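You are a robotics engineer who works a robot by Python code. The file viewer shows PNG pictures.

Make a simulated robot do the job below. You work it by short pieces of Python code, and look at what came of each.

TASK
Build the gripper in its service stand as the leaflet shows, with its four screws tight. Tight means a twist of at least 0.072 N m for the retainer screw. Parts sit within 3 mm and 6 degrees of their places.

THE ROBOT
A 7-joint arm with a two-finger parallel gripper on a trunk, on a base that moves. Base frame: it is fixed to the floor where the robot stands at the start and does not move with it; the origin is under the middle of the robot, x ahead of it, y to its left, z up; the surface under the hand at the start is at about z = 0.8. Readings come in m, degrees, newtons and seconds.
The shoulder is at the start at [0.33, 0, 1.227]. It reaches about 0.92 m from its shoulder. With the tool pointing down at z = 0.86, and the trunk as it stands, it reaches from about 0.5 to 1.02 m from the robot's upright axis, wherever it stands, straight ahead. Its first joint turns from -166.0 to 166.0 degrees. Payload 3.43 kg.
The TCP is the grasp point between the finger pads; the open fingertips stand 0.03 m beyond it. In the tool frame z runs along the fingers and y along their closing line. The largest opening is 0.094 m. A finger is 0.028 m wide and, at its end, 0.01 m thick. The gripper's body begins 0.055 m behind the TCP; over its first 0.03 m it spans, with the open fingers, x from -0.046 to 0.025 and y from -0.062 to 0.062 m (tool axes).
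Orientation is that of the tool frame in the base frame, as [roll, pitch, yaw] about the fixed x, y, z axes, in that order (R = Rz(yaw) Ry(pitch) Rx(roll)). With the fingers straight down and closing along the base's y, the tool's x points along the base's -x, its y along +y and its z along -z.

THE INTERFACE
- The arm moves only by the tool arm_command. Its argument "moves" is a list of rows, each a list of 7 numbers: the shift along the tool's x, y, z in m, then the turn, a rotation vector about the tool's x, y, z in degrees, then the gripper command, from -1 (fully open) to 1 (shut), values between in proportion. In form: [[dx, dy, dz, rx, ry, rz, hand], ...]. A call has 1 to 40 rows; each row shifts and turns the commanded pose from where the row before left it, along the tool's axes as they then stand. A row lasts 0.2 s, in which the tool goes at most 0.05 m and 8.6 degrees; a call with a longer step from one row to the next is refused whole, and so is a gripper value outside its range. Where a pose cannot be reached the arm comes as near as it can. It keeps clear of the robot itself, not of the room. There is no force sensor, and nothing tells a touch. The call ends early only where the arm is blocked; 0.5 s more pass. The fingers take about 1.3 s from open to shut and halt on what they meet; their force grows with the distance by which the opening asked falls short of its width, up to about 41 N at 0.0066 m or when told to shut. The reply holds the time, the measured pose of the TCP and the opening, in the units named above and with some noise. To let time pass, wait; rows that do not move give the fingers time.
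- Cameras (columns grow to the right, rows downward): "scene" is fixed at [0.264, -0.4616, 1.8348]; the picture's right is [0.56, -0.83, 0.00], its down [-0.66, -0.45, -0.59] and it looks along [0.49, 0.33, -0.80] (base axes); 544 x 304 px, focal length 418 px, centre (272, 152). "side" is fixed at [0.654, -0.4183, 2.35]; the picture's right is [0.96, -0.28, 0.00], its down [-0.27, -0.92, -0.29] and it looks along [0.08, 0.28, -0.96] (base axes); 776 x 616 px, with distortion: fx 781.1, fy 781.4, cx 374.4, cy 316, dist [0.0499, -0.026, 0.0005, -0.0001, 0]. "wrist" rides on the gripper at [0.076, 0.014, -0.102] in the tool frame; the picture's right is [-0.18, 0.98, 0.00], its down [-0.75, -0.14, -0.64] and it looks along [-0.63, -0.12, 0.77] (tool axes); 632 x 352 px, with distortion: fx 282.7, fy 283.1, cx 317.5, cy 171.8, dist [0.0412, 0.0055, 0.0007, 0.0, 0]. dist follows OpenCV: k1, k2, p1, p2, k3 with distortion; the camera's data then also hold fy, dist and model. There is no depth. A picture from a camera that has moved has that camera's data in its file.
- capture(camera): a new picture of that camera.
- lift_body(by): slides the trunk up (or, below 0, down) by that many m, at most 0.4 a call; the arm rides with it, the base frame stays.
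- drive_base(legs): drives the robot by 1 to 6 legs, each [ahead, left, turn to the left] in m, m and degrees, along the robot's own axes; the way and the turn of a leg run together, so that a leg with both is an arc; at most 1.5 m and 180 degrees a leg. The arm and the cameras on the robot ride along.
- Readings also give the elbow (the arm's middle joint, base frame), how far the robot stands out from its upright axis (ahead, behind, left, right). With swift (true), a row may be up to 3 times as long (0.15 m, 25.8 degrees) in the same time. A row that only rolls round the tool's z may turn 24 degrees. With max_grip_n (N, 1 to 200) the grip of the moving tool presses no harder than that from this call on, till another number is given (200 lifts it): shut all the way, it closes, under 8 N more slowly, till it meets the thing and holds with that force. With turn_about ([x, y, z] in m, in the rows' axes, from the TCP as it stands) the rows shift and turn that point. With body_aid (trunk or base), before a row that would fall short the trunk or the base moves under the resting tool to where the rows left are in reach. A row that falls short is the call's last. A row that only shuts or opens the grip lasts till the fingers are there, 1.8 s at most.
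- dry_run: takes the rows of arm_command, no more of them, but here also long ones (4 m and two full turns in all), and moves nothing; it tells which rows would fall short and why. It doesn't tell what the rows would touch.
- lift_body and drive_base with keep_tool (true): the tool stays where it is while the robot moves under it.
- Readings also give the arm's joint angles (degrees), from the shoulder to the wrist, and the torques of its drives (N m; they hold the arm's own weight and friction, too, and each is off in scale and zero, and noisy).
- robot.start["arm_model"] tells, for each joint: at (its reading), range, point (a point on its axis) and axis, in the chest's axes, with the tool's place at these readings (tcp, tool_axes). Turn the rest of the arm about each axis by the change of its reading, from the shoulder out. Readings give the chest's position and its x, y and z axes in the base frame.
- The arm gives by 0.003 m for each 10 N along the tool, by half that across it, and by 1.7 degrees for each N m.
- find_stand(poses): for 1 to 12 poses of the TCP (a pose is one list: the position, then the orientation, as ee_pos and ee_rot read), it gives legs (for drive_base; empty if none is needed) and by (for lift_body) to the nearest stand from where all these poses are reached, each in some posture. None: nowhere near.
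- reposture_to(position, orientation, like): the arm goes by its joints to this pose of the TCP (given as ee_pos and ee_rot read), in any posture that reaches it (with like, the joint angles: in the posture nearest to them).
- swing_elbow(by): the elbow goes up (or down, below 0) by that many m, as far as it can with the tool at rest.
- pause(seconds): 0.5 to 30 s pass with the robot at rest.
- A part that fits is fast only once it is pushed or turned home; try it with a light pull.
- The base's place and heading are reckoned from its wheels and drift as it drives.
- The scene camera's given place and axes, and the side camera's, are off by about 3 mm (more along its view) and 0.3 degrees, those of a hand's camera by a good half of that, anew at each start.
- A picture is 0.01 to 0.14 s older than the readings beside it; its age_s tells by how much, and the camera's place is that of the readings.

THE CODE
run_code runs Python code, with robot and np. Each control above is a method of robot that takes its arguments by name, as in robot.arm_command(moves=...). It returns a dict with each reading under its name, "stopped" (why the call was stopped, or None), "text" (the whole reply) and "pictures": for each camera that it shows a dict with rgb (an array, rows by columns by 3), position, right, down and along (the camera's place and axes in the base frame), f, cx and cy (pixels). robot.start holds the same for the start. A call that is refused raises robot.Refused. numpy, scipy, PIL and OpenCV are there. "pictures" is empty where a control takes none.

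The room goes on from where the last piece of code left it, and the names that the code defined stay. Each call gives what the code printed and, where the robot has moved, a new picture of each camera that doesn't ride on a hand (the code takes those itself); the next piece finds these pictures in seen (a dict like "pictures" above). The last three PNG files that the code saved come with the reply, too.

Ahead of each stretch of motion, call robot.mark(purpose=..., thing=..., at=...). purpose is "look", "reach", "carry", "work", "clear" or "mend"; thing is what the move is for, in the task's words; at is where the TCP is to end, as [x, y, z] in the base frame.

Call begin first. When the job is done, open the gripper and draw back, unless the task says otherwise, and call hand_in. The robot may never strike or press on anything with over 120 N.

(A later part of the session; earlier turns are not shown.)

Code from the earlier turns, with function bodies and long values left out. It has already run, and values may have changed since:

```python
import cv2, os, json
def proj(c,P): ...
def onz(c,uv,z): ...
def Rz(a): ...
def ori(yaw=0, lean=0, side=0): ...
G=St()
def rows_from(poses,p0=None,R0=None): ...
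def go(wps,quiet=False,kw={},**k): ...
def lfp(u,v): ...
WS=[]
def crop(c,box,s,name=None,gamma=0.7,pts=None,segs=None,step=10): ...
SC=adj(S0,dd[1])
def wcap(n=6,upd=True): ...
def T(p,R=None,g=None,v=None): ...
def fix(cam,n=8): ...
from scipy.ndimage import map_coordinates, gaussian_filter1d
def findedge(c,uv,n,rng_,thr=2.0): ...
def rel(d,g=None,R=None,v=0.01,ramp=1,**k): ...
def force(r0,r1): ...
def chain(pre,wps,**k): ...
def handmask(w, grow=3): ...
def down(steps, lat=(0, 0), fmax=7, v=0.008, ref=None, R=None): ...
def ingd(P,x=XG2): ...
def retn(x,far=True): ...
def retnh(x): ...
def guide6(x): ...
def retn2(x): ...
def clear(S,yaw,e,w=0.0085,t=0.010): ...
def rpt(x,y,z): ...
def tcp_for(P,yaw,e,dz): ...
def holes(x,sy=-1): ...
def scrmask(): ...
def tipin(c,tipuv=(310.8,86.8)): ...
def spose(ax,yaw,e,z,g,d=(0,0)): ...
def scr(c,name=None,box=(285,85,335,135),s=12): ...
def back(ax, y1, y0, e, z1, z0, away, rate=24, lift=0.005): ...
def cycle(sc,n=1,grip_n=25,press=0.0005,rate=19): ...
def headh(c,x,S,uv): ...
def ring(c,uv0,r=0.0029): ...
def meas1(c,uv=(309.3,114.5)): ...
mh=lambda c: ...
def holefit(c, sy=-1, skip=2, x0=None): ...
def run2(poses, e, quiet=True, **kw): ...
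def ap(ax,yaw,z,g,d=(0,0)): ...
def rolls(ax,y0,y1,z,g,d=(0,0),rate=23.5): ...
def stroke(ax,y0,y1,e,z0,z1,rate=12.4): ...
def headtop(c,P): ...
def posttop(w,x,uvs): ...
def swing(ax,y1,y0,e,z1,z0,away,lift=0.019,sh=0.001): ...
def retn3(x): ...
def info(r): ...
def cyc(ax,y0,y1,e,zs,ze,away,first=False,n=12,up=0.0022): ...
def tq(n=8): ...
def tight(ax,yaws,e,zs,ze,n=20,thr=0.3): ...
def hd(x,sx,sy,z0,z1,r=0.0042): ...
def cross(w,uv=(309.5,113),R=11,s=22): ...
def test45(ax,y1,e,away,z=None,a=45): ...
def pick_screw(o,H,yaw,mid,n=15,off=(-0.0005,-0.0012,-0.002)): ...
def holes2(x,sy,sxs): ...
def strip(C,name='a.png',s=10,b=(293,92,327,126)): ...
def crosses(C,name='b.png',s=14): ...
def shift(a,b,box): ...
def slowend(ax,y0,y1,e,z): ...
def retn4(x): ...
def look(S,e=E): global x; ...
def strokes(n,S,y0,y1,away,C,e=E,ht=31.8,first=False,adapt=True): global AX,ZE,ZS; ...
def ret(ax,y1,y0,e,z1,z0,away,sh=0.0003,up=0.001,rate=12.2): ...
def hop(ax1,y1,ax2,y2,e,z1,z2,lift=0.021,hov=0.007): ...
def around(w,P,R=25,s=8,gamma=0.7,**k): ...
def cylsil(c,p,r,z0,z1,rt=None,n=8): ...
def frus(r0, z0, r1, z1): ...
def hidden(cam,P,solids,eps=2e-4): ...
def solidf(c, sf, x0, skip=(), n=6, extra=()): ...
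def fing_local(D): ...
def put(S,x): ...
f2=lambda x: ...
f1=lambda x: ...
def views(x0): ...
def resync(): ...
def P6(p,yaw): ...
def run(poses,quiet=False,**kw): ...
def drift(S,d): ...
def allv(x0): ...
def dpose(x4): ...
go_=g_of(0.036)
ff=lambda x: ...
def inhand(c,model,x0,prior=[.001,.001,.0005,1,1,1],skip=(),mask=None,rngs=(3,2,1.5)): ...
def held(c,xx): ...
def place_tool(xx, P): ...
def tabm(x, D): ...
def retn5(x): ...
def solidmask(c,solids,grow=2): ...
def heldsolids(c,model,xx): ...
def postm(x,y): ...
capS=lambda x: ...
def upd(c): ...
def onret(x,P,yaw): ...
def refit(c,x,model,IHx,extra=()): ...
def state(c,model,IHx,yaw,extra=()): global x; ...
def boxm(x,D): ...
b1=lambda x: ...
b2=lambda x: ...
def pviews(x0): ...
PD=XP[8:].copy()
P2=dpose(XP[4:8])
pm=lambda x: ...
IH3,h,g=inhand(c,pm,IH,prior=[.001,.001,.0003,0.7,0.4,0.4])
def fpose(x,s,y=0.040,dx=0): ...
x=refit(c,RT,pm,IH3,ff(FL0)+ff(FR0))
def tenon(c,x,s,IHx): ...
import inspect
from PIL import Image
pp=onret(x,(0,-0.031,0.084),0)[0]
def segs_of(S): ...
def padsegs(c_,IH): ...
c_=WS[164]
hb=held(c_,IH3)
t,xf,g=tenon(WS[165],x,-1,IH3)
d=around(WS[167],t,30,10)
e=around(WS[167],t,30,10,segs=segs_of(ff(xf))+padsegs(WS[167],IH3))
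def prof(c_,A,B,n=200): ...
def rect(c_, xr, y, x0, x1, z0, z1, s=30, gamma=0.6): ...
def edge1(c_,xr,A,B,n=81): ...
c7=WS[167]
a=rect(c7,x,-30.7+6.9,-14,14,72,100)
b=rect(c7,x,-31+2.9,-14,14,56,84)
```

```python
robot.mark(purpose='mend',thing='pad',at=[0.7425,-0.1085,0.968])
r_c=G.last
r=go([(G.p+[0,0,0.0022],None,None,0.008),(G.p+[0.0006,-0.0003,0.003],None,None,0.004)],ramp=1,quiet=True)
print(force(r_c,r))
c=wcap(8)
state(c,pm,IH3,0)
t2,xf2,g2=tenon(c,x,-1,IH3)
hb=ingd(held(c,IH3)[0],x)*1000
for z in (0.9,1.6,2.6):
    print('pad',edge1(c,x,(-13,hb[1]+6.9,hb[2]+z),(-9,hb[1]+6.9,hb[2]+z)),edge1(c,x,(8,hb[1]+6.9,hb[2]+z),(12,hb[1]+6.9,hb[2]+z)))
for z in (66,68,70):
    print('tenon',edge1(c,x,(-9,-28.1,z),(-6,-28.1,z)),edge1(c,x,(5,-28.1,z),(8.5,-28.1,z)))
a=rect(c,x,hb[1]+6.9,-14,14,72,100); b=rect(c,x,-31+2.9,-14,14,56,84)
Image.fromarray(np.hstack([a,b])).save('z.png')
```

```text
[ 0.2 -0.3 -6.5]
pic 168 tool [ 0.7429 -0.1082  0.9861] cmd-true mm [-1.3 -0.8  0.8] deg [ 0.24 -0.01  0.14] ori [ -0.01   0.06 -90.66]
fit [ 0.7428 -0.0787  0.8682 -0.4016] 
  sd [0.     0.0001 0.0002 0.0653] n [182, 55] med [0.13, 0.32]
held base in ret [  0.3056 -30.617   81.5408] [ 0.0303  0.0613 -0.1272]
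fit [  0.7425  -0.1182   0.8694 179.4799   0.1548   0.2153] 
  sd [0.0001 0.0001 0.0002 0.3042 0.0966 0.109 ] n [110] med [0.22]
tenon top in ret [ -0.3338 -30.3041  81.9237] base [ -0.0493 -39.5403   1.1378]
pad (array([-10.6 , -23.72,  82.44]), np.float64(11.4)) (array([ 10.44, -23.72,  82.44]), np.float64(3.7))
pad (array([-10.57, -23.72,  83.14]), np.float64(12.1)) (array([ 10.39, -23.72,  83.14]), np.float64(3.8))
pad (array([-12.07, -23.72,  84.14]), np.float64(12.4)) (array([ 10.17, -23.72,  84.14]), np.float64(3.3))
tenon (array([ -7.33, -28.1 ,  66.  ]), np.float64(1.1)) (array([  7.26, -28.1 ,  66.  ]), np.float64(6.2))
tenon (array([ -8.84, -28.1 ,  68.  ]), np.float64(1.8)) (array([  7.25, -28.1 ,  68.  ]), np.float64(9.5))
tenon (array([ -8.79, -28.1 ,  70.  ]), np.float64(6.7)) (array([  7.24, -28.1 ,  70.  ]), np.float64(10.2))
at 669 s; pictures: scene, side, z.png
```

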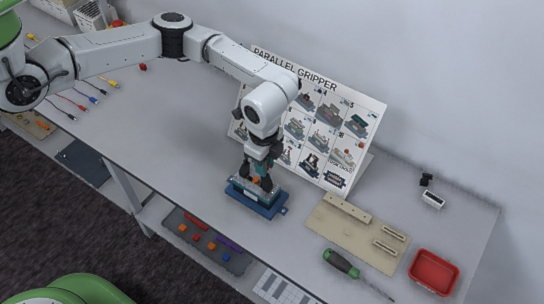

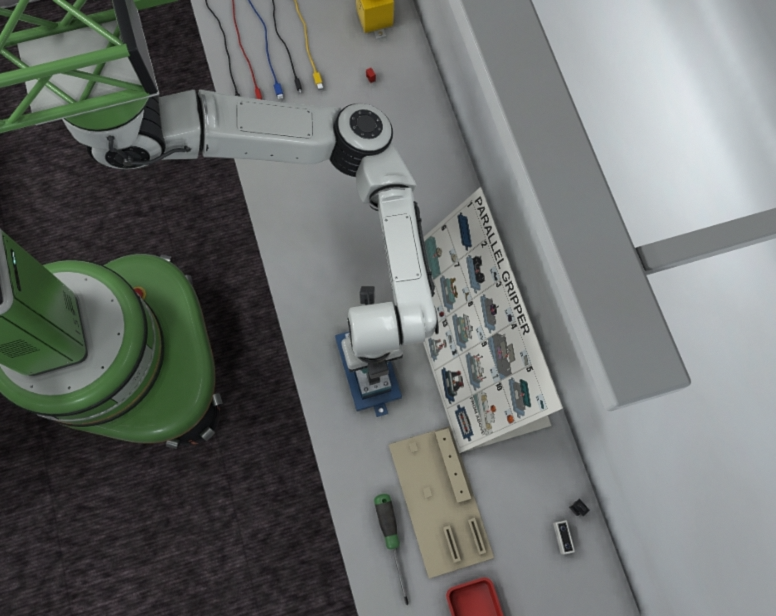

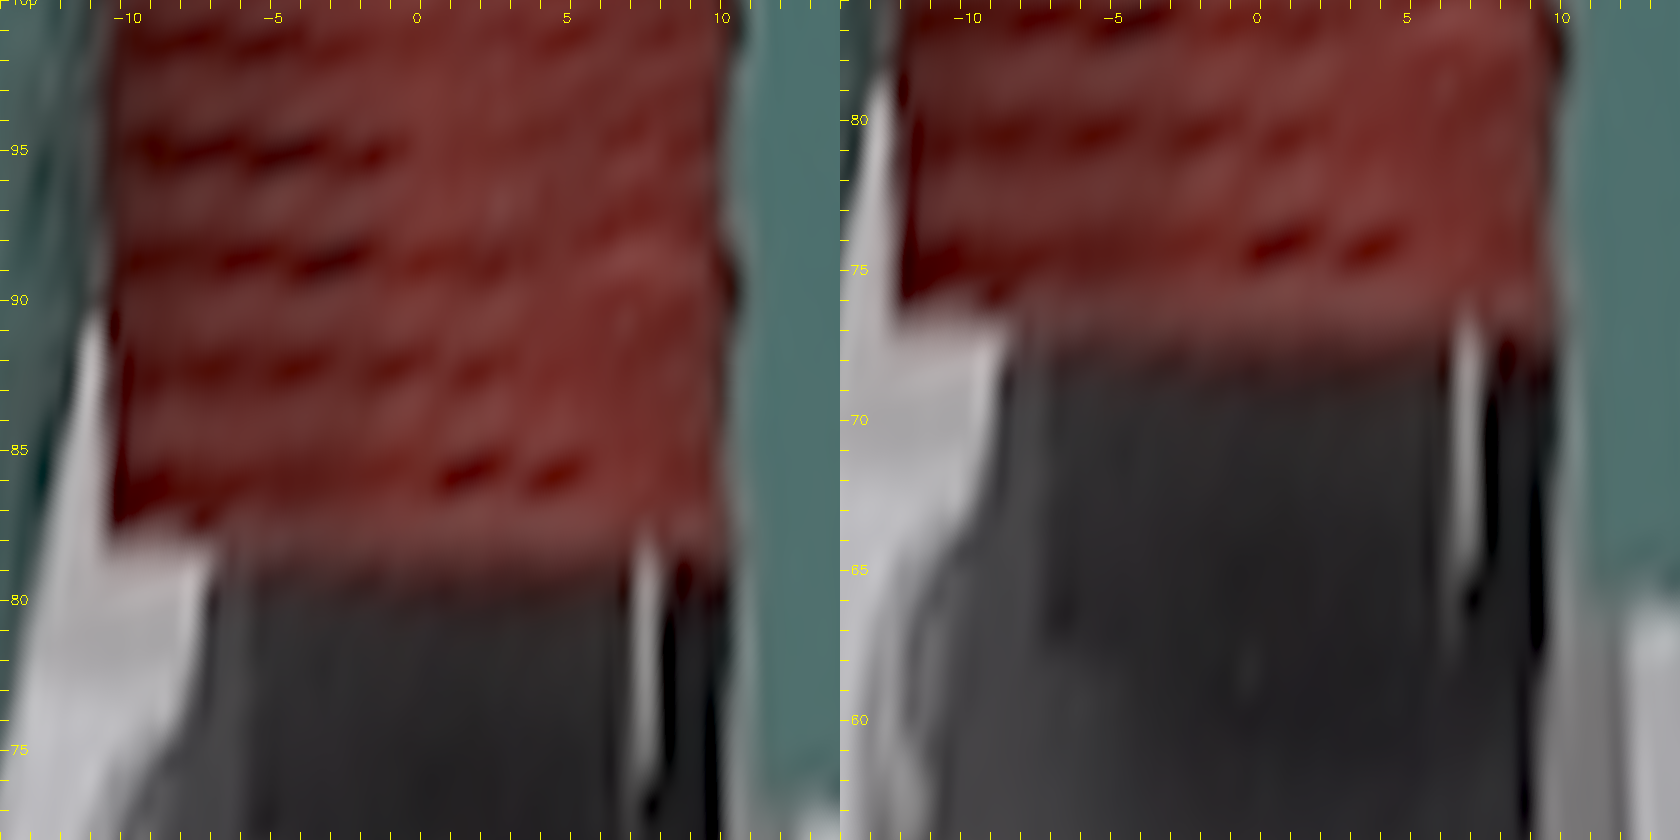

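```python
robot.mark(purpose='carry',thing='pad',at=[0.7425,-0.1085,0.968])
F=down([0.005,0.011],fmax=5,v=0.012)
c=wcap(6,upd=False); state(c,pm,IH3,0)
around(c,pp,40,11,name='z.png')
```

```text
down 5.0 mm  F [0.7 0.1 1. ] lag mm [-0.2  0.5  0.9] w 0.0209 None
down 16.0 mm  F [0.8 0.4 1.8] lag mm [ 1.6 -1.1  0.5] w 0.0209 None
pic 169 tool [ 0.7438 -0.1094  0.9712] cmd-true mm [-2.2  0.3 -0.3] deg [ 0.18 -0.07  0.14] ori [ -0.01   0.16 -90.67]
fit [ 0.743  -0.0796  0.8689 -0.4124] 
  sd [0.     0.0001 0.0002 0.0642] n [181, 59] med [0.14, 0.3]
held base in ret [  0.8797 -30.8004  65.9165] [ 0.0907  0.1235 -0.1222]
at 670 s; pictures: scene, side, z.png
```

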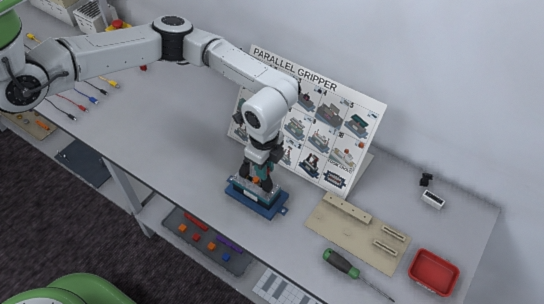

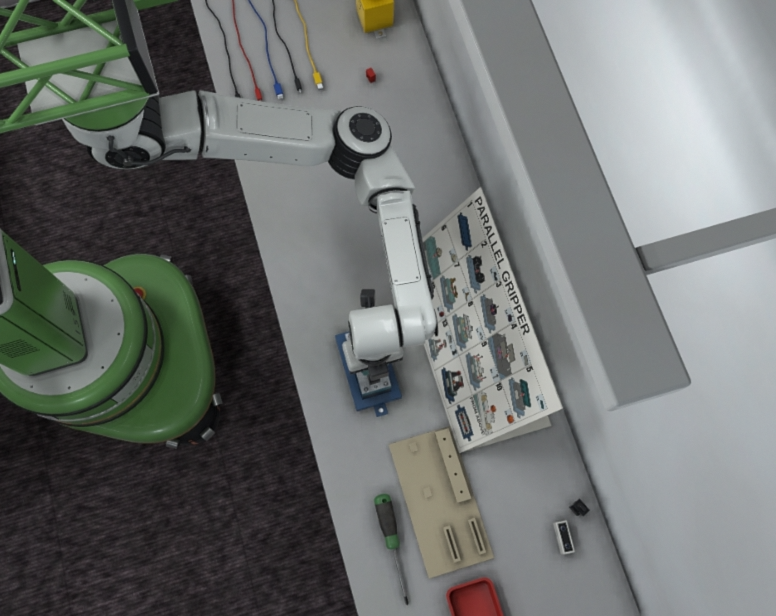

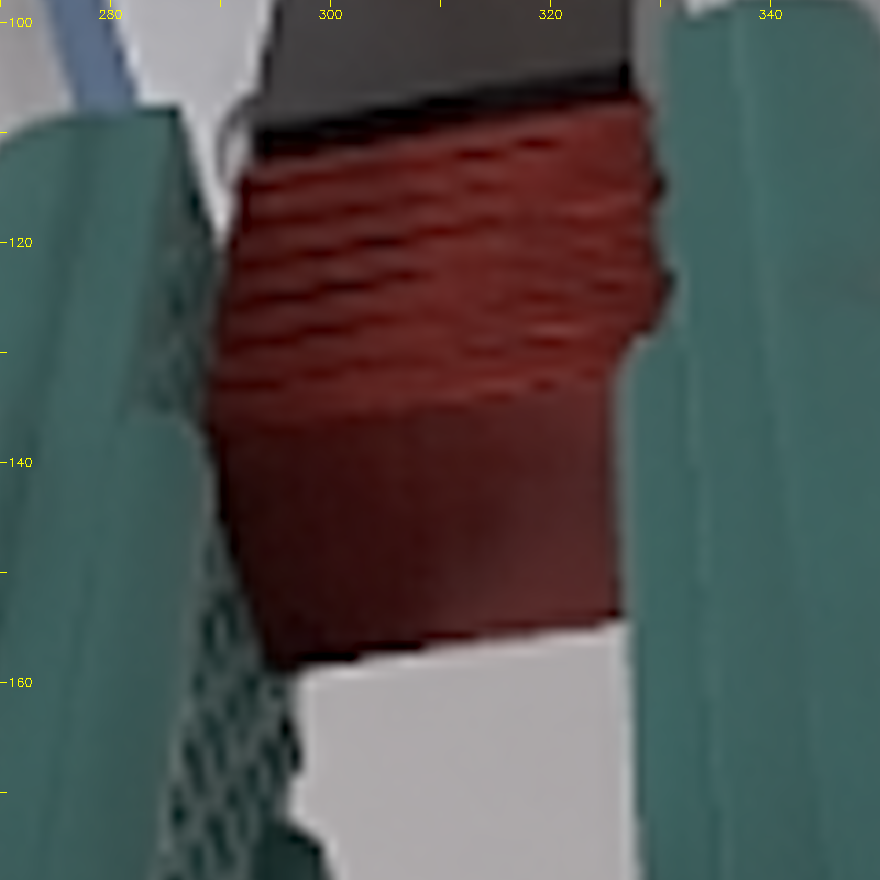

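```python
robot.mark(purpose='work',thing='pad',at=[0.743,-0.1094,0.968])
r0=G.last; z0=G.p[2]
F=down([0.006,0.002,0.0015],lat=(-0.0007,0),fmax=12,v=0.01)
c=wcap(6,upd=False); state(c,pm,IH3,0)
a=around(c,pp,40,7)
zs=c['tool'][0][2]
```

```text
down 6.0 mm  F [-0.5  0.5  4.2] lag mm [-0.4  2.7  3.5] w 0.0209 None
down 8.0 mm  F [ 1.6  0.1 10.2] lag mm [-0.7  2.6  5.4] w 0.0209 None
down 9.5 mm  F [ 0.   3.  12.9] lag mm [-0.8  2.4  6.9] w 0.0209 None
pic 170 tool [ 0.7424 -0.1082  0.9682] cmd-true mm [-1.6 -0.9 -6.8] deg [0.16 0.37 0.06] ori [  0.35  -0.17 -90.59]
fit [ 0.7428 -0.0785  0.8689 -0.4721] 
  sd [0.     0.0001 0.0002 0.0653] n [173, 56] med [0.13, 0.29]
held base in ret [  0.075  -30.6248  63.0114] [ 0.1147 -0.3175  0.0158]
at 672 s; pictures: scene, side
```

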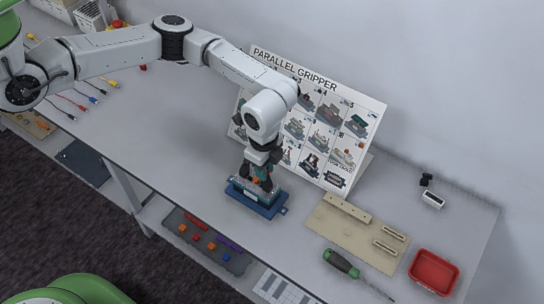

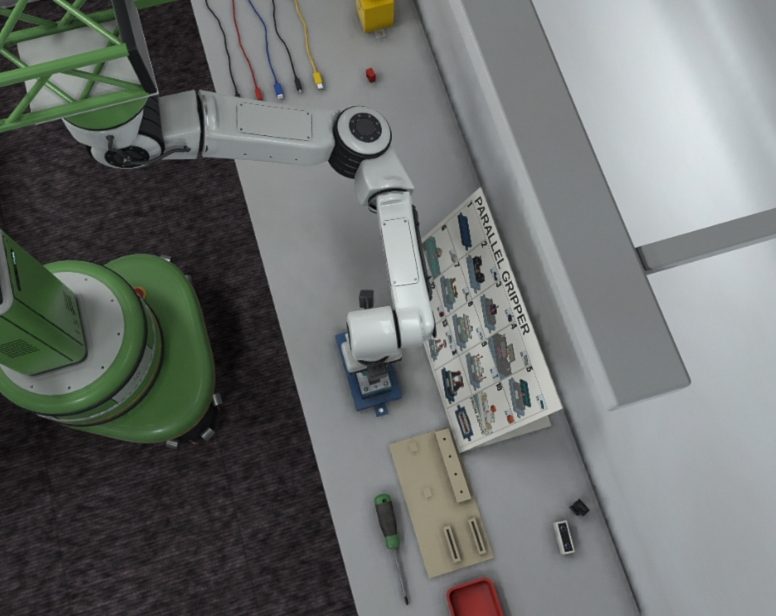

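```python
r=go([(np.r_[G.p[:2],zs+0.0028],None,None,0.02)],ramp=1,quiet=True); print(force(r0,r))
c=wcap(6,upd=False); state(c,pm,IH3,0)
b=around(c,pp,40,7); Image.fromarray(np.hstack([a,b])).save('z.png')
```

```text
[-0.2 -1.  -2.4]
pic 171 tool [ 0.7419 -0.1092  0.9711] cmd-true mm [-1.   0.1 -0.1] deg [0.15 0.25 0.05] ori [  0.27  -0.07 -90.58]
fit [ 0.7426 -0.0789  0.869  -0.4207] 
  sd [0.     0.0001 0.0002 0.0628] n [181, 60] med [0.12, 0.29]
held base in ret [ -0.3885 -31.3424  65.7866] [ 0.1275 -0.2051 -0.0247]
at 673 s; pictures: scene, side, z.png
```

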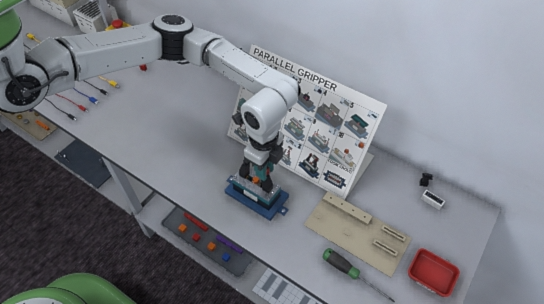

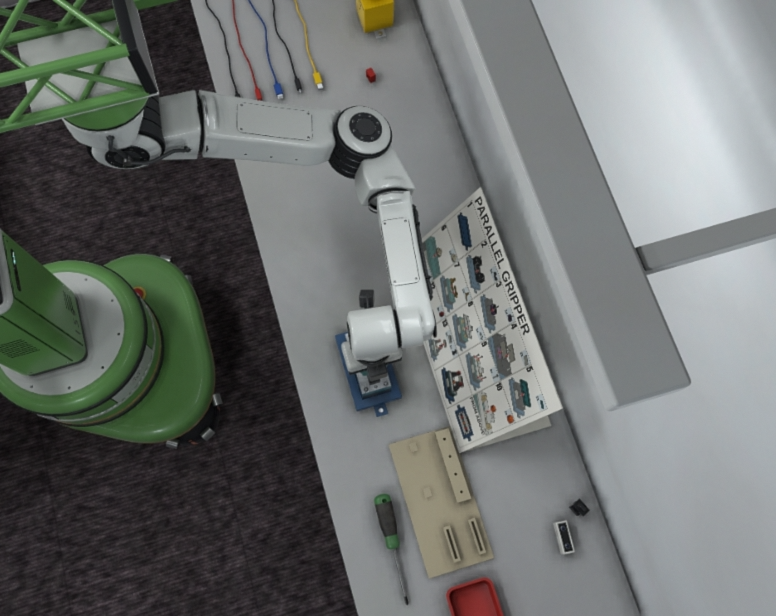

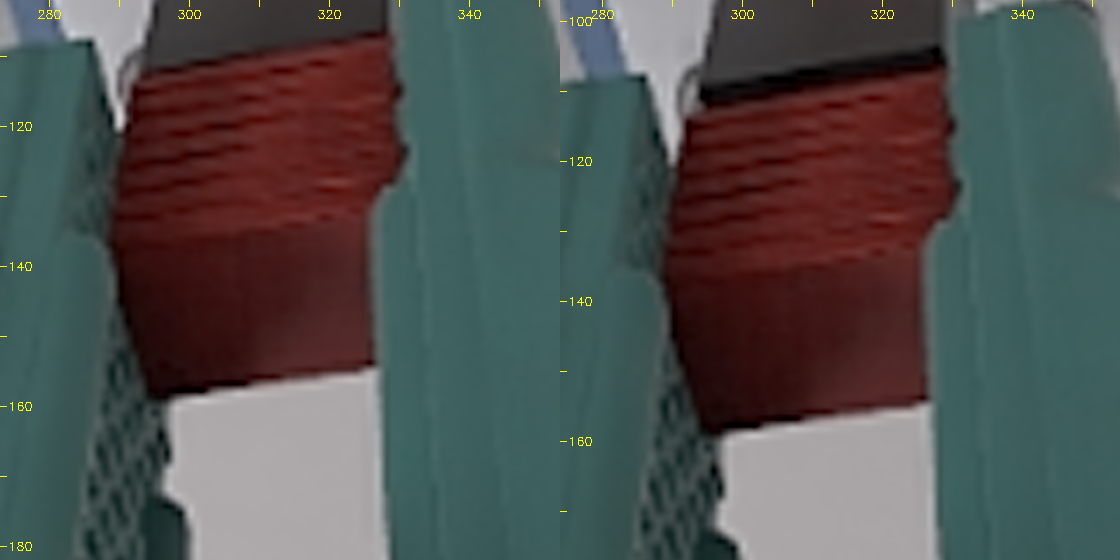

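```python
F=down([0.010,0.003,0.002],fmax=23,v=0.015,ref=r0)
c=wcap(6,upd=False); state(c,pm,IH3,0)
a=around(c,pp,40,7)
zs=c['tool'][0][2]
xx,h,g=inhand(c,pm,IH3)
Image.fromarray(a).save('z.png')
```

```text
down 10.0 mm  F [-0.2 -0.1 12. ] lag mm [-2.4  0.8  7.4] w 0.0209 None
down 13.0 mm  F [-1.4  1.1 19.2] lag mm [-2.4  0.7 10.3] w 0.0209 None
down 15.0 mm  F [-0.4  1.7 23.1] lag mm [-2.4  0.7 12.3] w 0.0209 None
pic 172 tool [ 0.7416 -0.1088  0.968 ] cmd-true mm [ -0.7  -0.3 -12. ] deg [0.47 0.37 0.07] ori [  0.11  -0.42 -90.6 ]
fit [ 0.7421 -0.079   0.8688 -0.4412] 
  sd [0.     0.0001 0.0002 0.0651] n [176, 60] med [0.14, 0.29]
held base in ret [  0.0166 -31.0164  62.8985] [-0.198  -0.3263 -0.0239]
fit [ 0.     -0.0013 -0.0369  0.0548  0.2741 -0.0601] 
  sd [0.001  0.0002 0.0004 0.6257 0.2811 0.8883] n [40] med [0.14]
at 675 s; pictures: scene, side, z.png
```

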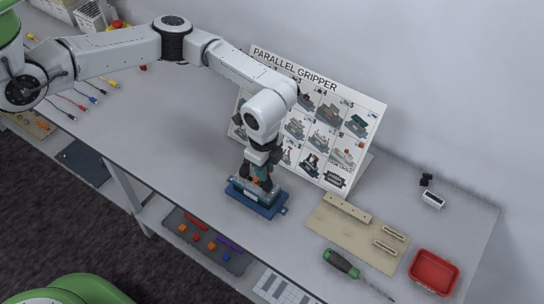

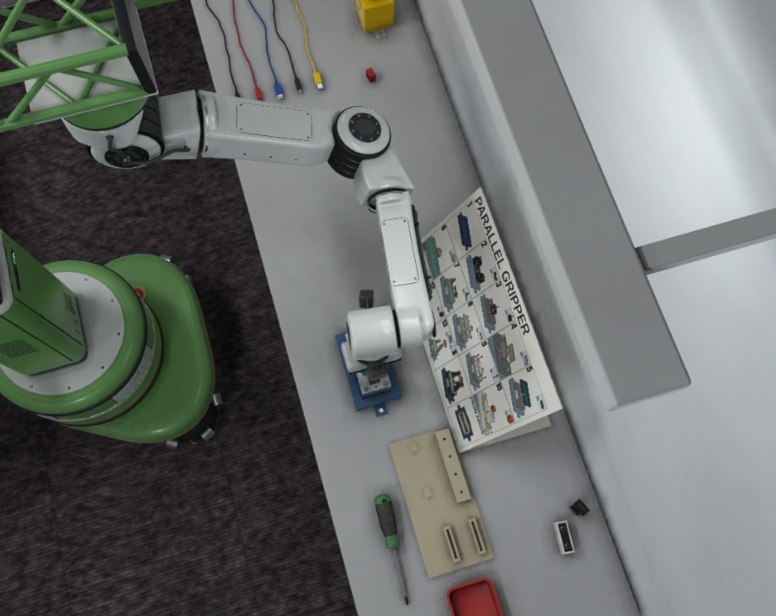

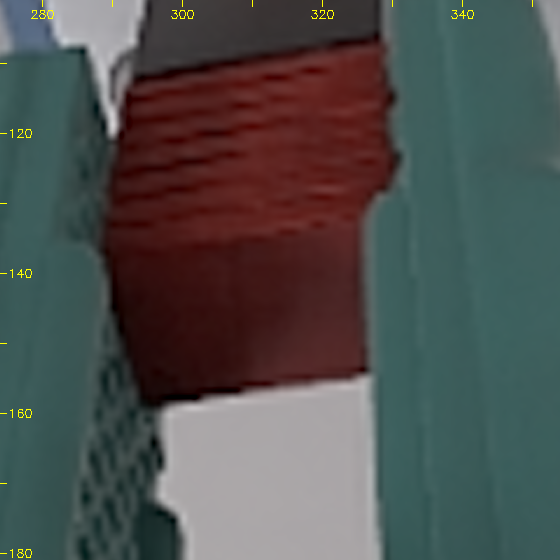

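```python
r=go([(np.r_[G.p[:2],zs+0.0022],None,None,0.025)],ramp=1,quiet=True); print(force(r0,r))
c=wcap(6,upd=False); state(c,pm,IH3,0)
b=around(c,pp,40,7); Image.fromarray(np.hstack([a,b])).save('z.png')
```

```text
[ 0.8 -0.2 -1.7]
pic 173 tool [ 0.7408 -0.109   0.9709] cmd-true mm [ 0.1 -0.1 -0.7] deg [0.27 0.15 0.11] ori [  0.1   -0.08 -90.64]
fit [ 0.7418 -0.0788  0.8689 -0.4497] 
  sd [0.     0.0001 0.0002 0.064 ] n [180, 60] med [0.16, 0.32]
held base in ret [ -0.7195 -31.2467  65.7338] [ 0.0086 -0.0998 -0.055 ]
at 676 s; pictures: scene, side, z.png
```

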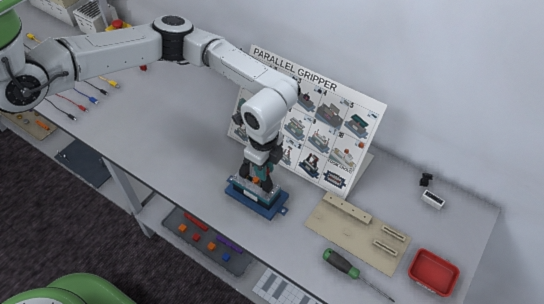

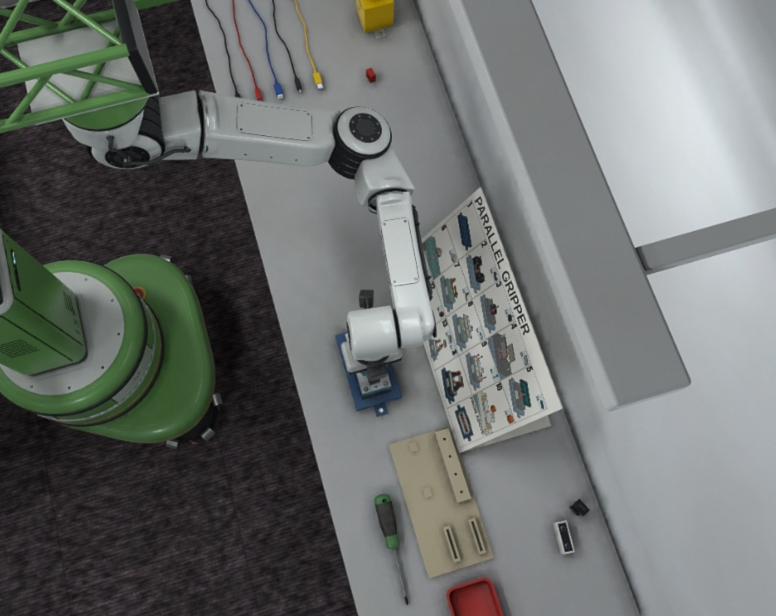

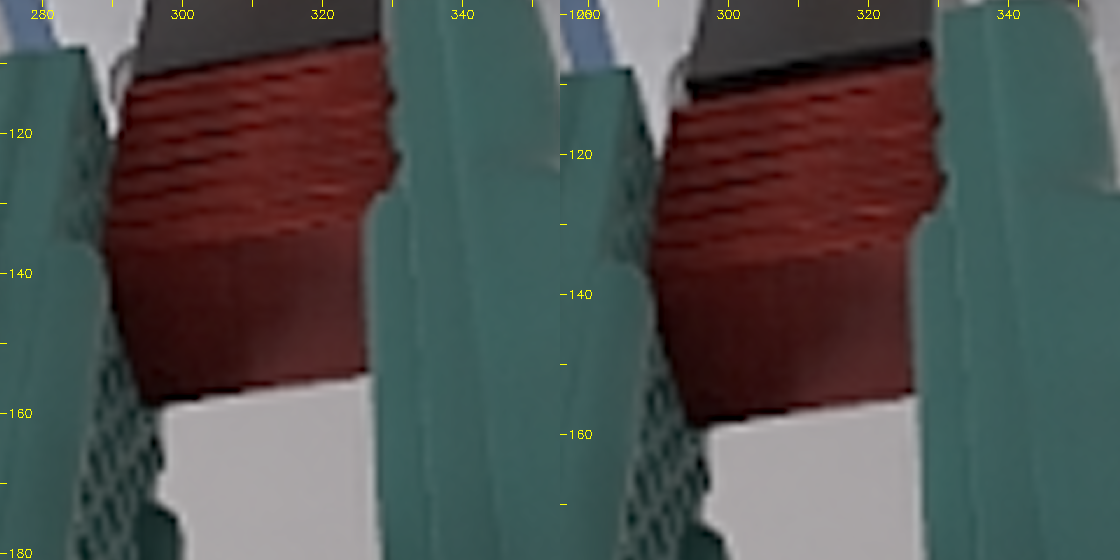

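```python
print(len(G.log))
prev=None
for i,(p,R,g,r) in enumerate(G.log):
    if r['time']>520 if 'time' in r else False:
        F=force(prev,r) if prev is not None else None
        print(i,round(r['time'],1),np.round(p*1000,1),np.round((np.array(r['ee_pos'])-p)*1000,1),round(g,2),r['width'],F)
    prev=r
print(G.log[-1][3].keys())
```

```text
235
174 521.9 [ 721.2 -123.8  891.2] [-4.2 -1.2  9.6] 1 0.0072 [-1.3  2.   3.5]
175 529.9 [ 721.3 -123.8  890.5] [-4.9 -2.7  9.3] 1 0.0078 [-0.2 -1.3 -4. ]
176 537.5 [ 721.4 -123.6  890.4] [-4.5 -3.3 10.6] 1 0.0074 [1.8 1.2 1.8]
177 545.1 [ 721.4 -123.4  889.8] [-4.7 -0.9 11.5] 1 0.0075 [-1.7  0.   1.9]
178 552.5 [ 721.6 -123.6  889.2] [-5.7 -2.3 11. ] 1 0.0072 [ 0.1 -2.8 -4. ]
179 559.9 [ 722.2 -123.4  889. ] [-5.8 -2.2 11.2] 1 0.0073 [-0.5  1.6  1.2]
180 563.9 [ 722.2 -123.4  888.7] [-4.4 -3.9 11.6] 1 0.0073 [-1.2 -0.2 -0.8]
181 571.4 [ 776.4 -127.9  895.7] [-5.2 -1.9 12.1] 0.73 0.0124 [0.6 0.6 0.6]
182 575.3 [ 764.2 -138.8  888.2] [-4.2 -3.5 11.8] 1 0.0074 [-0.9  1.6 -3.3]
183 582.1 [ 763.9 -138.5  888.1] [-5.  -4.4 11.2] 1 0.0074 [ 0.5 -2.5  2. ]
184 588.9 [ 763.7 -138.   888. ] [-4.9 -3.8 12.9] 1 0.0078 [2.2 1.1 2.3]
185 592.8 [ 763.7 -138.   887.5] [-4.7 -3.6 12.9] 1 0.0074 [-0.1 -0.8 -1.6]
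186 596.0 [869.6 226.5 841.5] [-104.6 -312.4  108.9] 0.32 0.0222 [-0.7  1.4  0.2]
187 602.1 [724. -68. 945.] [-0.5  0.7 -0.1] 0.32 0.0314 [1.9 0.  0.9]
188 607.1 [863.9 222.  832.5] [-0.4 -1.2 -1. ] 0.41 0.0282 [ 1.1 -0.1  0.1]
189 608.1 [863.9 222.  832.5] [ 0.5 -0.2 -1.4] 1 0.0164 [0.9 0.3 0.4]
190 611.7 [741.9 -77.2 936.4] [ 2.  -0.9 -0.3] 1 0.0164 [-1.9  0.8 -2.9]
191 613.1 [740.7 -78.3 911.9] [ 1.3 -0.6 -2.2] 1 0.0164 [ 0.6 -0.1  0.3]
192 613.9 [740.7 -78.3 906.9] [ 1.5 -2.2 -0.7] 1 0.0164 [-1.   0.  -0.7]
193 614.5 [741.  -77.8 902.9] [ 1.5 -2.   1.6] 1 0.0164 [-0.  -0.6  2. ]
194 615.2 [741.  -77.8 899.9] [ 1.6 -1.8  4.5] 1 0.0164 [-0.5  2.1  9.3]
195 616.0 [741.  -77.8 907.1] [ 0.8 -0.8 -2.7] 1 0.0164 [  0.9  -2.7 -16.9]
196 622.5 [919.  197.4 863. ] [-1.6 -0.5 -1.4] 0.24 0.0356 [1.3 1.8 6.3]
197 623.4 [920.4 197.4 863. ] [ 0.5 -0.7 -0.2] 1 0.0229 [ 0.1 -0.5  0.1]
198 629.4 [ 741.5 -106.5  971.2] [ 0.2 -0.8  0.2] 1 0.0229 [-3.3  1.7 -3.5]
199 630.7 [ 740.7 -110.7  947.1] [ 0.2 -0.2 -1.3] 1 0.0229 [1.1 0.2 1.7]
200 631.4 [ 740.7 -110.7  942.1] [ 0.7 -1.1 -1.2] 1 0.0229 [ 0.5 -0.9 -1.2]
201 632.3 [ 740.7 -110.7  937.1] [ 0.1 -1.6  0.5] 1 0.0229 [-1.3  0.4  1.2]
202 633.4 [ 740.7 -114.9  934.1] [-0.4 -1.2  0.9] 1 0.0229 [ 0.5  0.3 -0.6]
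203 634.3 [ 740.7 -114.9  929.1] [ 1.1 -0.5  4. ] 1 0.0229 [-0.2  1.4  5.7]
204 634.9 [ 740.7 -114.9  926.1] [ 1.1 -0.4  6.9] 1 0.0229 [-0.2  1.1  5.7]
205 635.4 [ 740.7 -114.9  924.1] [ 1.  -0.2  8.9] 1 0.0229 [ 0.9 -1.   4.5]
206 636.5 [ 740.7 -114.9  934.7] [-0.3 -0.  -1.3] 1 0.0229 [ -0.6  -2.1 -21.4]
207 642.1 [996.2 265.7 863.5] [ 0.9 -0.7 -1.2] 0.24 0.036 [-1.6 -0.4  5. ]
208 643.0 [995.8 265.6 863.5] [ 0.1  0.  -0.7] 1 0.023 [ 1.1 -0.6  0.3]
209 647.2 [742.1 -46.9 972.8] [0.6 0.2 1.7] 1 0.023 [ 1.6  0.1 -0.9]
210 648.5 [743.2 -51.9 947.2] [-0.9 -1.3 -0.1] 1 0.023 [0.1 0.7 0.5]
211 649.2 [743.2 -51.9 942.2] [ 0.9  0.3 -0.3] 1 0.023 [ 0.1 -0.5  1. ]
212 650.1 [743.2 -51.9 937.2] [0.4 0.5 0.2] 1 0.023 [ 0.3  0.  -1.1]
213 651.2 [743.  -47.9 935.7] [ 0.6  0.2 -0.1] 1 0.023 [ 0.  -0.9  2.2]
214 652.3 [742.8 -44.1 934.2] [-0.8 -0.5 -1.4] 1 0.023 [ 0.5  0.2 -0.5]
215 653.1 [742.8 -43.6 929.2] [0.4 0.7 3.3] 1 0.023 [-0.6  1.2  9.4]
216 653.7 [742.8 -43.6 926.2] [0.6 0.6 6.2] 1 0.023 [-1.1  1.9  4.5]
217 654.5 [742.8 -43.6 934.8] [ 0.5  0.3 -2. ] 1 0.023 [  0.6  -3.2 -17.6]
218 659.7 [771.9 435.1 869.3] [-1.3 -0.4 -3.1] 0.24 0.0361 [0.3 1.7 7.8]
219 660.9 [772.3 434.5 839.4] [-1.4 -1.  -3.6] 0.32 0.0322 [ 1.2  0.4 -0.4]
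220 661.6 [772.3 434.5 839.4] [-1.4 -0.9 -4. ] 1 0.021 [-0.3  0.7  0.8]
221 666.2 [ 741.3 -109.3 1008.2] [ 0.1 -0.4  0.5] 1 0.0209 [-1.8  1.  -5.8]
222 667.3 [ 741.  -108.8  988.9] [-0.1 -1.7  1.1] 1 0.0209 [-0.9 -0.1  0.9]
223 668.0 [ 741.  -108.8  983.9] [0.9 0.2 3.5] 1 0.0209 [-0.2  0.4  4.7]
224 668.8 [ 741.6 -109.1  986.9] [ 0.6 -0.1 -0.7] 1 0.0209 [ 0.2 -0.3 -6.5]
225 669.6 [ 741.6 -109.1  981.9] [0.4 0.4 0.2] 1 0.0209 [0.7 0.1 1. ]
226 670.3 [ 741.6 -109.1  970.9] [ 2.2 -1.2 -0.2] 1 0.0209 [0.2 0.4 0.8]
227 671.1 [ 740.9 -109.1  964.9] [1.8 1.5 3.3] 1 0.0209 [-0.5  0.5  4.2]
228 671.9 [ 740.9 -109.1  962.9] [1.5 1.4 5.2] 1 0.0209 [ 2.1 -0.3  6. ]
229 672.3 [ 740.9 -109.1  961.4] [1.4 1.2 6.7] 1 0.0209 [-1.6  2.8  2.7]
230 673.1 [ 740.9 -109.1  971. ] [ 1.1 -1.3 -0.2] 1 0.0209 [ -0.2  -4.  -15.3]
231 673.7 [ 740.9 -109.1  961. ] [ 0.5 -0.4  7.1] 1 0.0209 [ 0.   0.9 14.4]
232 674.3 [ 740.9 -109.1  958. ] [ 0.5 -0.5 10. ] 1 0.0209 [-1.2  1.1  7.2]
233 674.8 [ 740.9 -109.1  956. ] [ 0.5 -0.5 12. ] 1 0.0209 [0.9 0.6 3.9]
234 675.6 [ 740.9 -109.1  970.2] [-0.1 -0.3  0.7] 1 0.0209 [  1.3  -1.8 -24.8]
dict_keys(['stopped', 'text', 'time', 'ee_pos', 'ee_rot', 'width', 'joint angles', 'joint torques', 'elbow', "joints allow a turn about the tool's z of", 'trunk travel left (down, up)', 'robot x, y, heading', 'stands out', 'chest position', 'chest axes'])
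at 676 s; pictures: none, as the robot has not moved
```

```python
P1w=np.array([0.7724,0.4345,0.812]); P2w=np.r_[P2[:2],0.812]
for nm,P in (('p1',P1w),('p2',P2w)):
    L=[]
    for k,w in enumerate(WS[:165]):
        d=P-np.array(w['position']); 
        if d@np.array(w['along'])<=0.02: continue
        uv=proj(w,[P])[0]
        if 8<uv[0]<624 and 8<uv[1]<344:
            px=np.asarray(w['rgb'])[int(uv[1])-4:int(uv[1])+5,int(uv[0])-4:int(uv[0])+5].reshape(-1,3).astype(float)
            red=((px[:,0]>1.5*px[:,1])&(px[:,0]>35)).mean()
            if red>0.15: L.append((k,round(np.linalg.norm(d),2),int(np.degrees(np.arctan2(-d[1],-d[0]))),int(np.degrees(np.arcsin(-d[2]/np.linalg.norm(d))))))
    print(nm,L)
print(P2)
```

```text
p1 [(97, np.float64(0.54), -90, 20), (98, np.float64(0.55), -90, 20), (99, np.float64(0.55), -90, 20), (151, np.float64(0.36), -71, 25), (163, np.float64(0.18), 64, 63), (164, np.float64(0.15), 65, 58)]
p2 []
[  0.9394   0.5649   0.8    -80.6655]
at 676 s; pictures: none, as the robot has not moved
```

```python
def stack(ks):
    return ks
out=[around(WS[k],P1w,14,20) for k in (97,151)]+[around(WS[163],P1w,28,10)]
Image.fromarray(np.hstack(out)).save('z.png')
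# leaflet views of panel 12
best=[]
for k,w in enumerate(WS):
    i=11; u0=38+264*(i%5); v0=103+290*(i//5); P=lfp(u0+130,v0+140)
    d=P-np.array(w['position'])
    if d@np.array(w['along'])<=0.05: continue
    uv=proj(w,[P])[0]
    if 20<uv[0]<612 and 20<uv[1]<332:
        a_=proj(w,[lfp(u0,v0),lfp(u0+260,v0),lfp(u0+260,v0+280),lfp(u0,v0+280)]); ar=cv2.contourArea(a_.astype(np.float32))
        if handmask(w['width'] if 'width' in w else 0.05,1)[int(uv[1]),int(uv[0])]>0: best.append((int(ar),k))
best.sort(reverse=True); print(best[:20])
```

```text
[(31828, 79), (29964, 147), (25600, 105), (25360, 120), (25008, 111), (24814, 114), (24788, 110), (24771, 106), (24758, 112), (24577, 115), (24560, 107), (24554, 118), (24496, 78), (24485, 113), (24436, 108), (24189, 109), (24142, 103), (24039, 116), (24037, 102), (23707, 104)]
at 676 s; pictures: z.png
```

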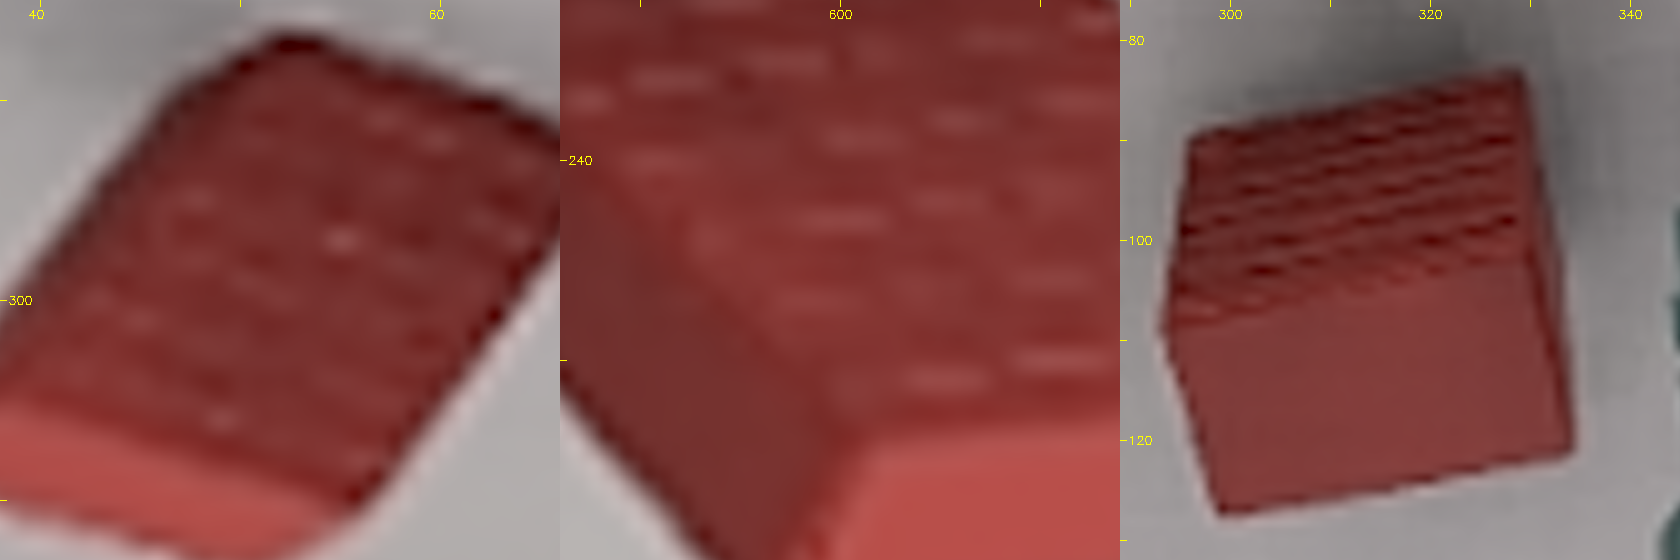

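```python
r=go([(np.r_[G.p[0]+0.0005,G.p[1],zs-0.016],None,None,0.025)],ramp=1,quiet=True); print(force(r0,r))
c=wcap(6,upd=False); state(c,pm,IH3,0); a=around(c,pp,40,7)
r=go([(np.r_[G.p[:2],zs+0.0007],None,None,0.025)],ramp=2,quiet=True); print(force(r0,r))
c=wcap(6,upd=False); state(c,pm,IH3,0)
b=around(c,pp,40,7); Image.fromarray(np.hstack([a,b])).save('z.png')
```

```text
[-2.5  2.8 31.3]
pic 174 tool [ 0.7414 -0.1087  0.9675] cmd-true mm [  0.   -0.4 -15.5] deg [0.33 0.23 0.15] ori [  0.11  -0.2  -90.67]
fit [ 0.7419 -0.0785  0.8682 -0.5169] 
  sd [0.     0.0001 0.0002 0.0652] n [173, 60] med [0.15, 0.35]
held base in ret [ -0.1626 -31.2895  62.9451] [-0.0563 -0.18   -0.0219]
[ 0.3 -0.9 -1.6]
pic 175 tool [ 0.7426 -0.1081  0.9695] cmd-true mm [-1.2 -0.9 -0.8] deg [0.24 0.17 0.15] ori [  0.13  -0.08 -90.68]
fit [ 0.7428 -0.0786  0.8696 -0.5219] 
  sd [0.     0.0001 0.0002 0.0635] n [177, 59] med [0.13, 0.32]
held base in ret [  0.1091 -30.5372  63.6523] [ 0.0334 -0.1226 -0.0242]
at 677 s; pictures: scene, side, z.png
```

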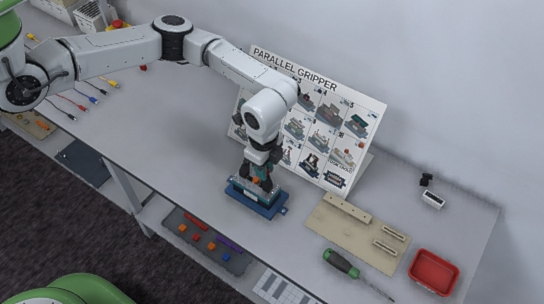

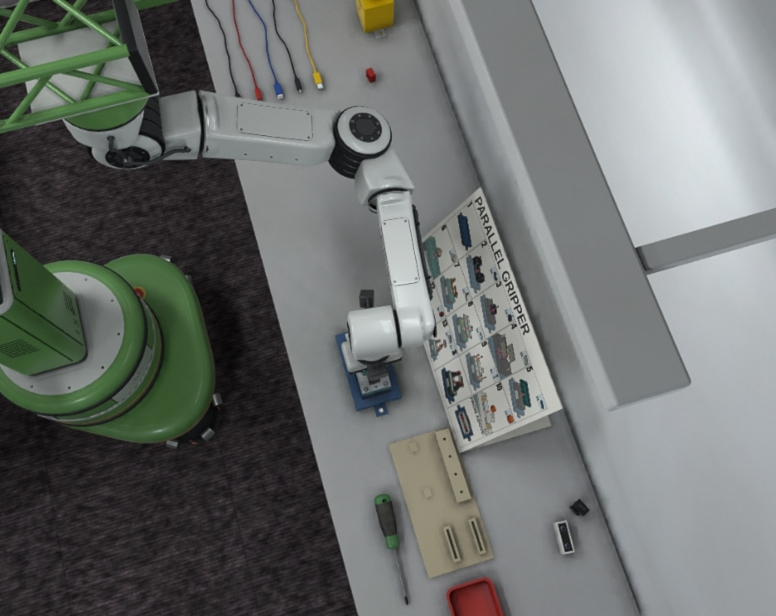

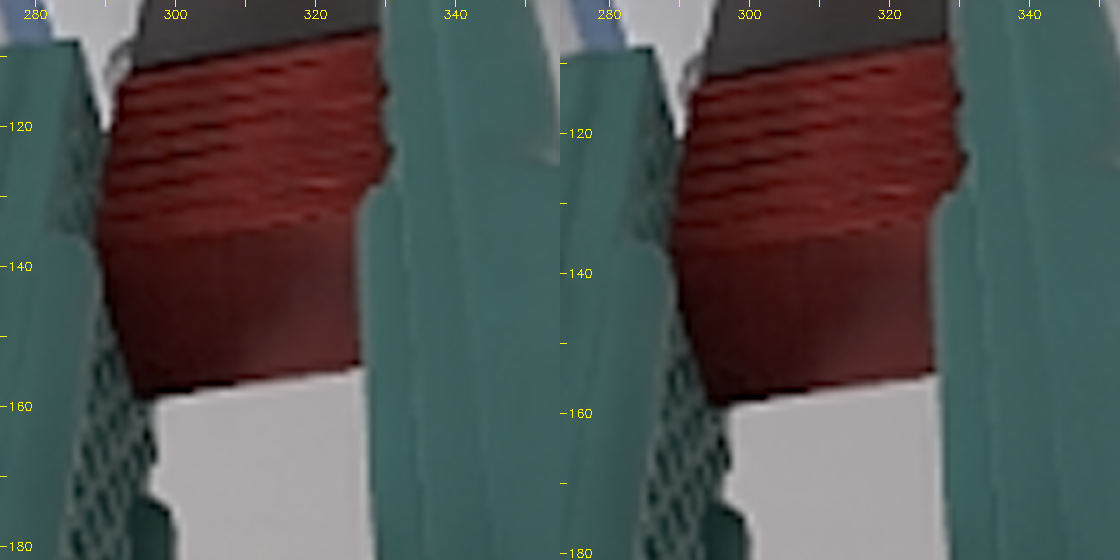

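```python
r=rel([0,0,0.0013],v=0.01,quiet=True); print(force(r0,r))
c=wcap(6,upd=False); state(c,pm,IH3,0)
d=around(c,pp,40,7); Image.fromarray(np.hstack([a,b,d])).save('z.png')
```

```text
[-0.7 -0.4 -1.3]
pic 176 tool [ 0.7416 -0.1076  0.9708] cmd-true mm [-0.3 -1.5 -0.8] deg [0.21 0.24 0.18] ori [  0.21  -0.1  -90.71]
fit [ 0.7427 -0.0782  0.8688 -0.5251] 
  sd [0.     0.0001 0.0002 0.0656] n [182, 61] med [0.15, 0.31]
held base in ret [ -0.6677 -30.3833  65.6397] [ 0.0691 -0.1867 -0.0496]
at 678 s; pictures: scene, side, z.png
```

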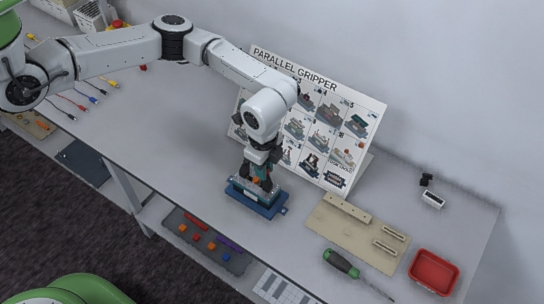

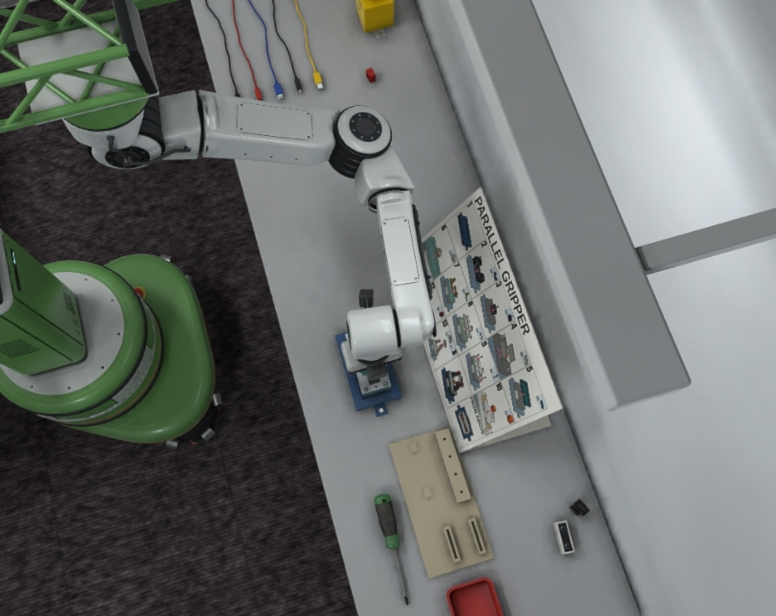

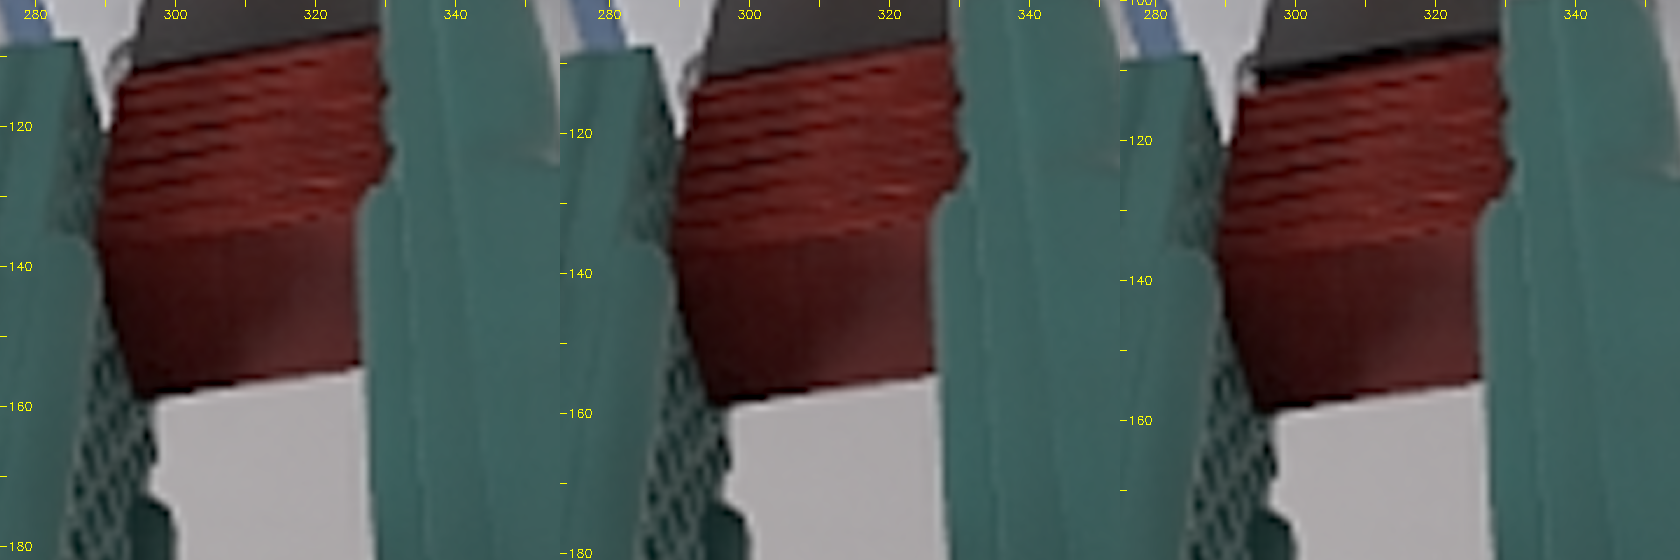

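```python
s_=fix('side'); sc_=fix('scene')
a=crop(s_,(330,0,430,100),7,gamma=0.8)
Image.fromarray(a).save('z.png')
for z in (0.8,0.87):
    print(z,[np.round(onz(s_,u,z),3) for u in ((362,33),(394,27),(370,80))])
b=crop(SC if 'rgb' in SC else sc_,(70,0,170,90),7,gamma=0.8); Image.fromarray(b).save('p.png')
```

```text
0.8 [array([[0.954, 0.686, 0.8  ]]), array([[1.029, 0.68 , 0.8  ]]), array([[0.937, 0.562, 0.8  ]])]
0.87 [array([[0.94 , 0.636, 0.87 ]]), array([[1.012, 0.63 , 0.87 ]]), array([[0.924, 0.518, 0.87 ]])]
at 678 s; pictures: z.png, p.png
```

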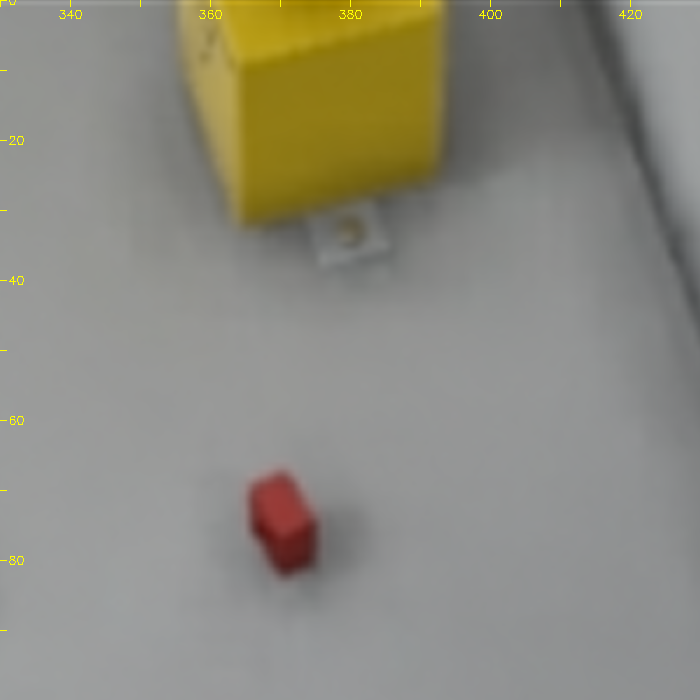

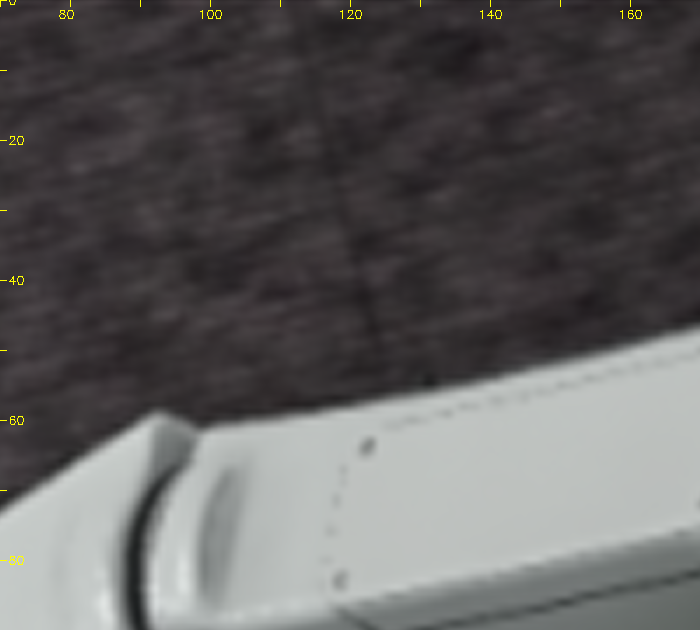

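```python
robot.mark(purpose='work',thing='pad',at=[0.742,-0.1088,0.968])
pA=np.r_[G.p[:2],zs-0.0055]; pB=np.r_[G.p[:2],zs-0.0013]
G.off=np.array([-0.0007,-0.0007,-0.0010])
yw2=P2[3]+90
hv=np.r_[P2[:2],0.8365+0.032]
tail=[(pB+[0,0,0.05],None,None,0.03),T([0.765,0.12,1.04],ori(-55),None),T([0.90,0.47,0.97],ori(yw2-5),None),T(hv+[0,0,0.04],ori(yw2),None),T(hv,ori(yw2),None,0.02)]
pre=[(pB,G.R,1),(pB,G.R,go_)]
ps=chain(pre,tail,w=8.2,v=0.048)
print(len(ps)); print(robot.dry_run(moves=rows_from(ps[:40]))['text'])
```

```text
23
every row is in reach
at 678 s; pictures: scene, side
```

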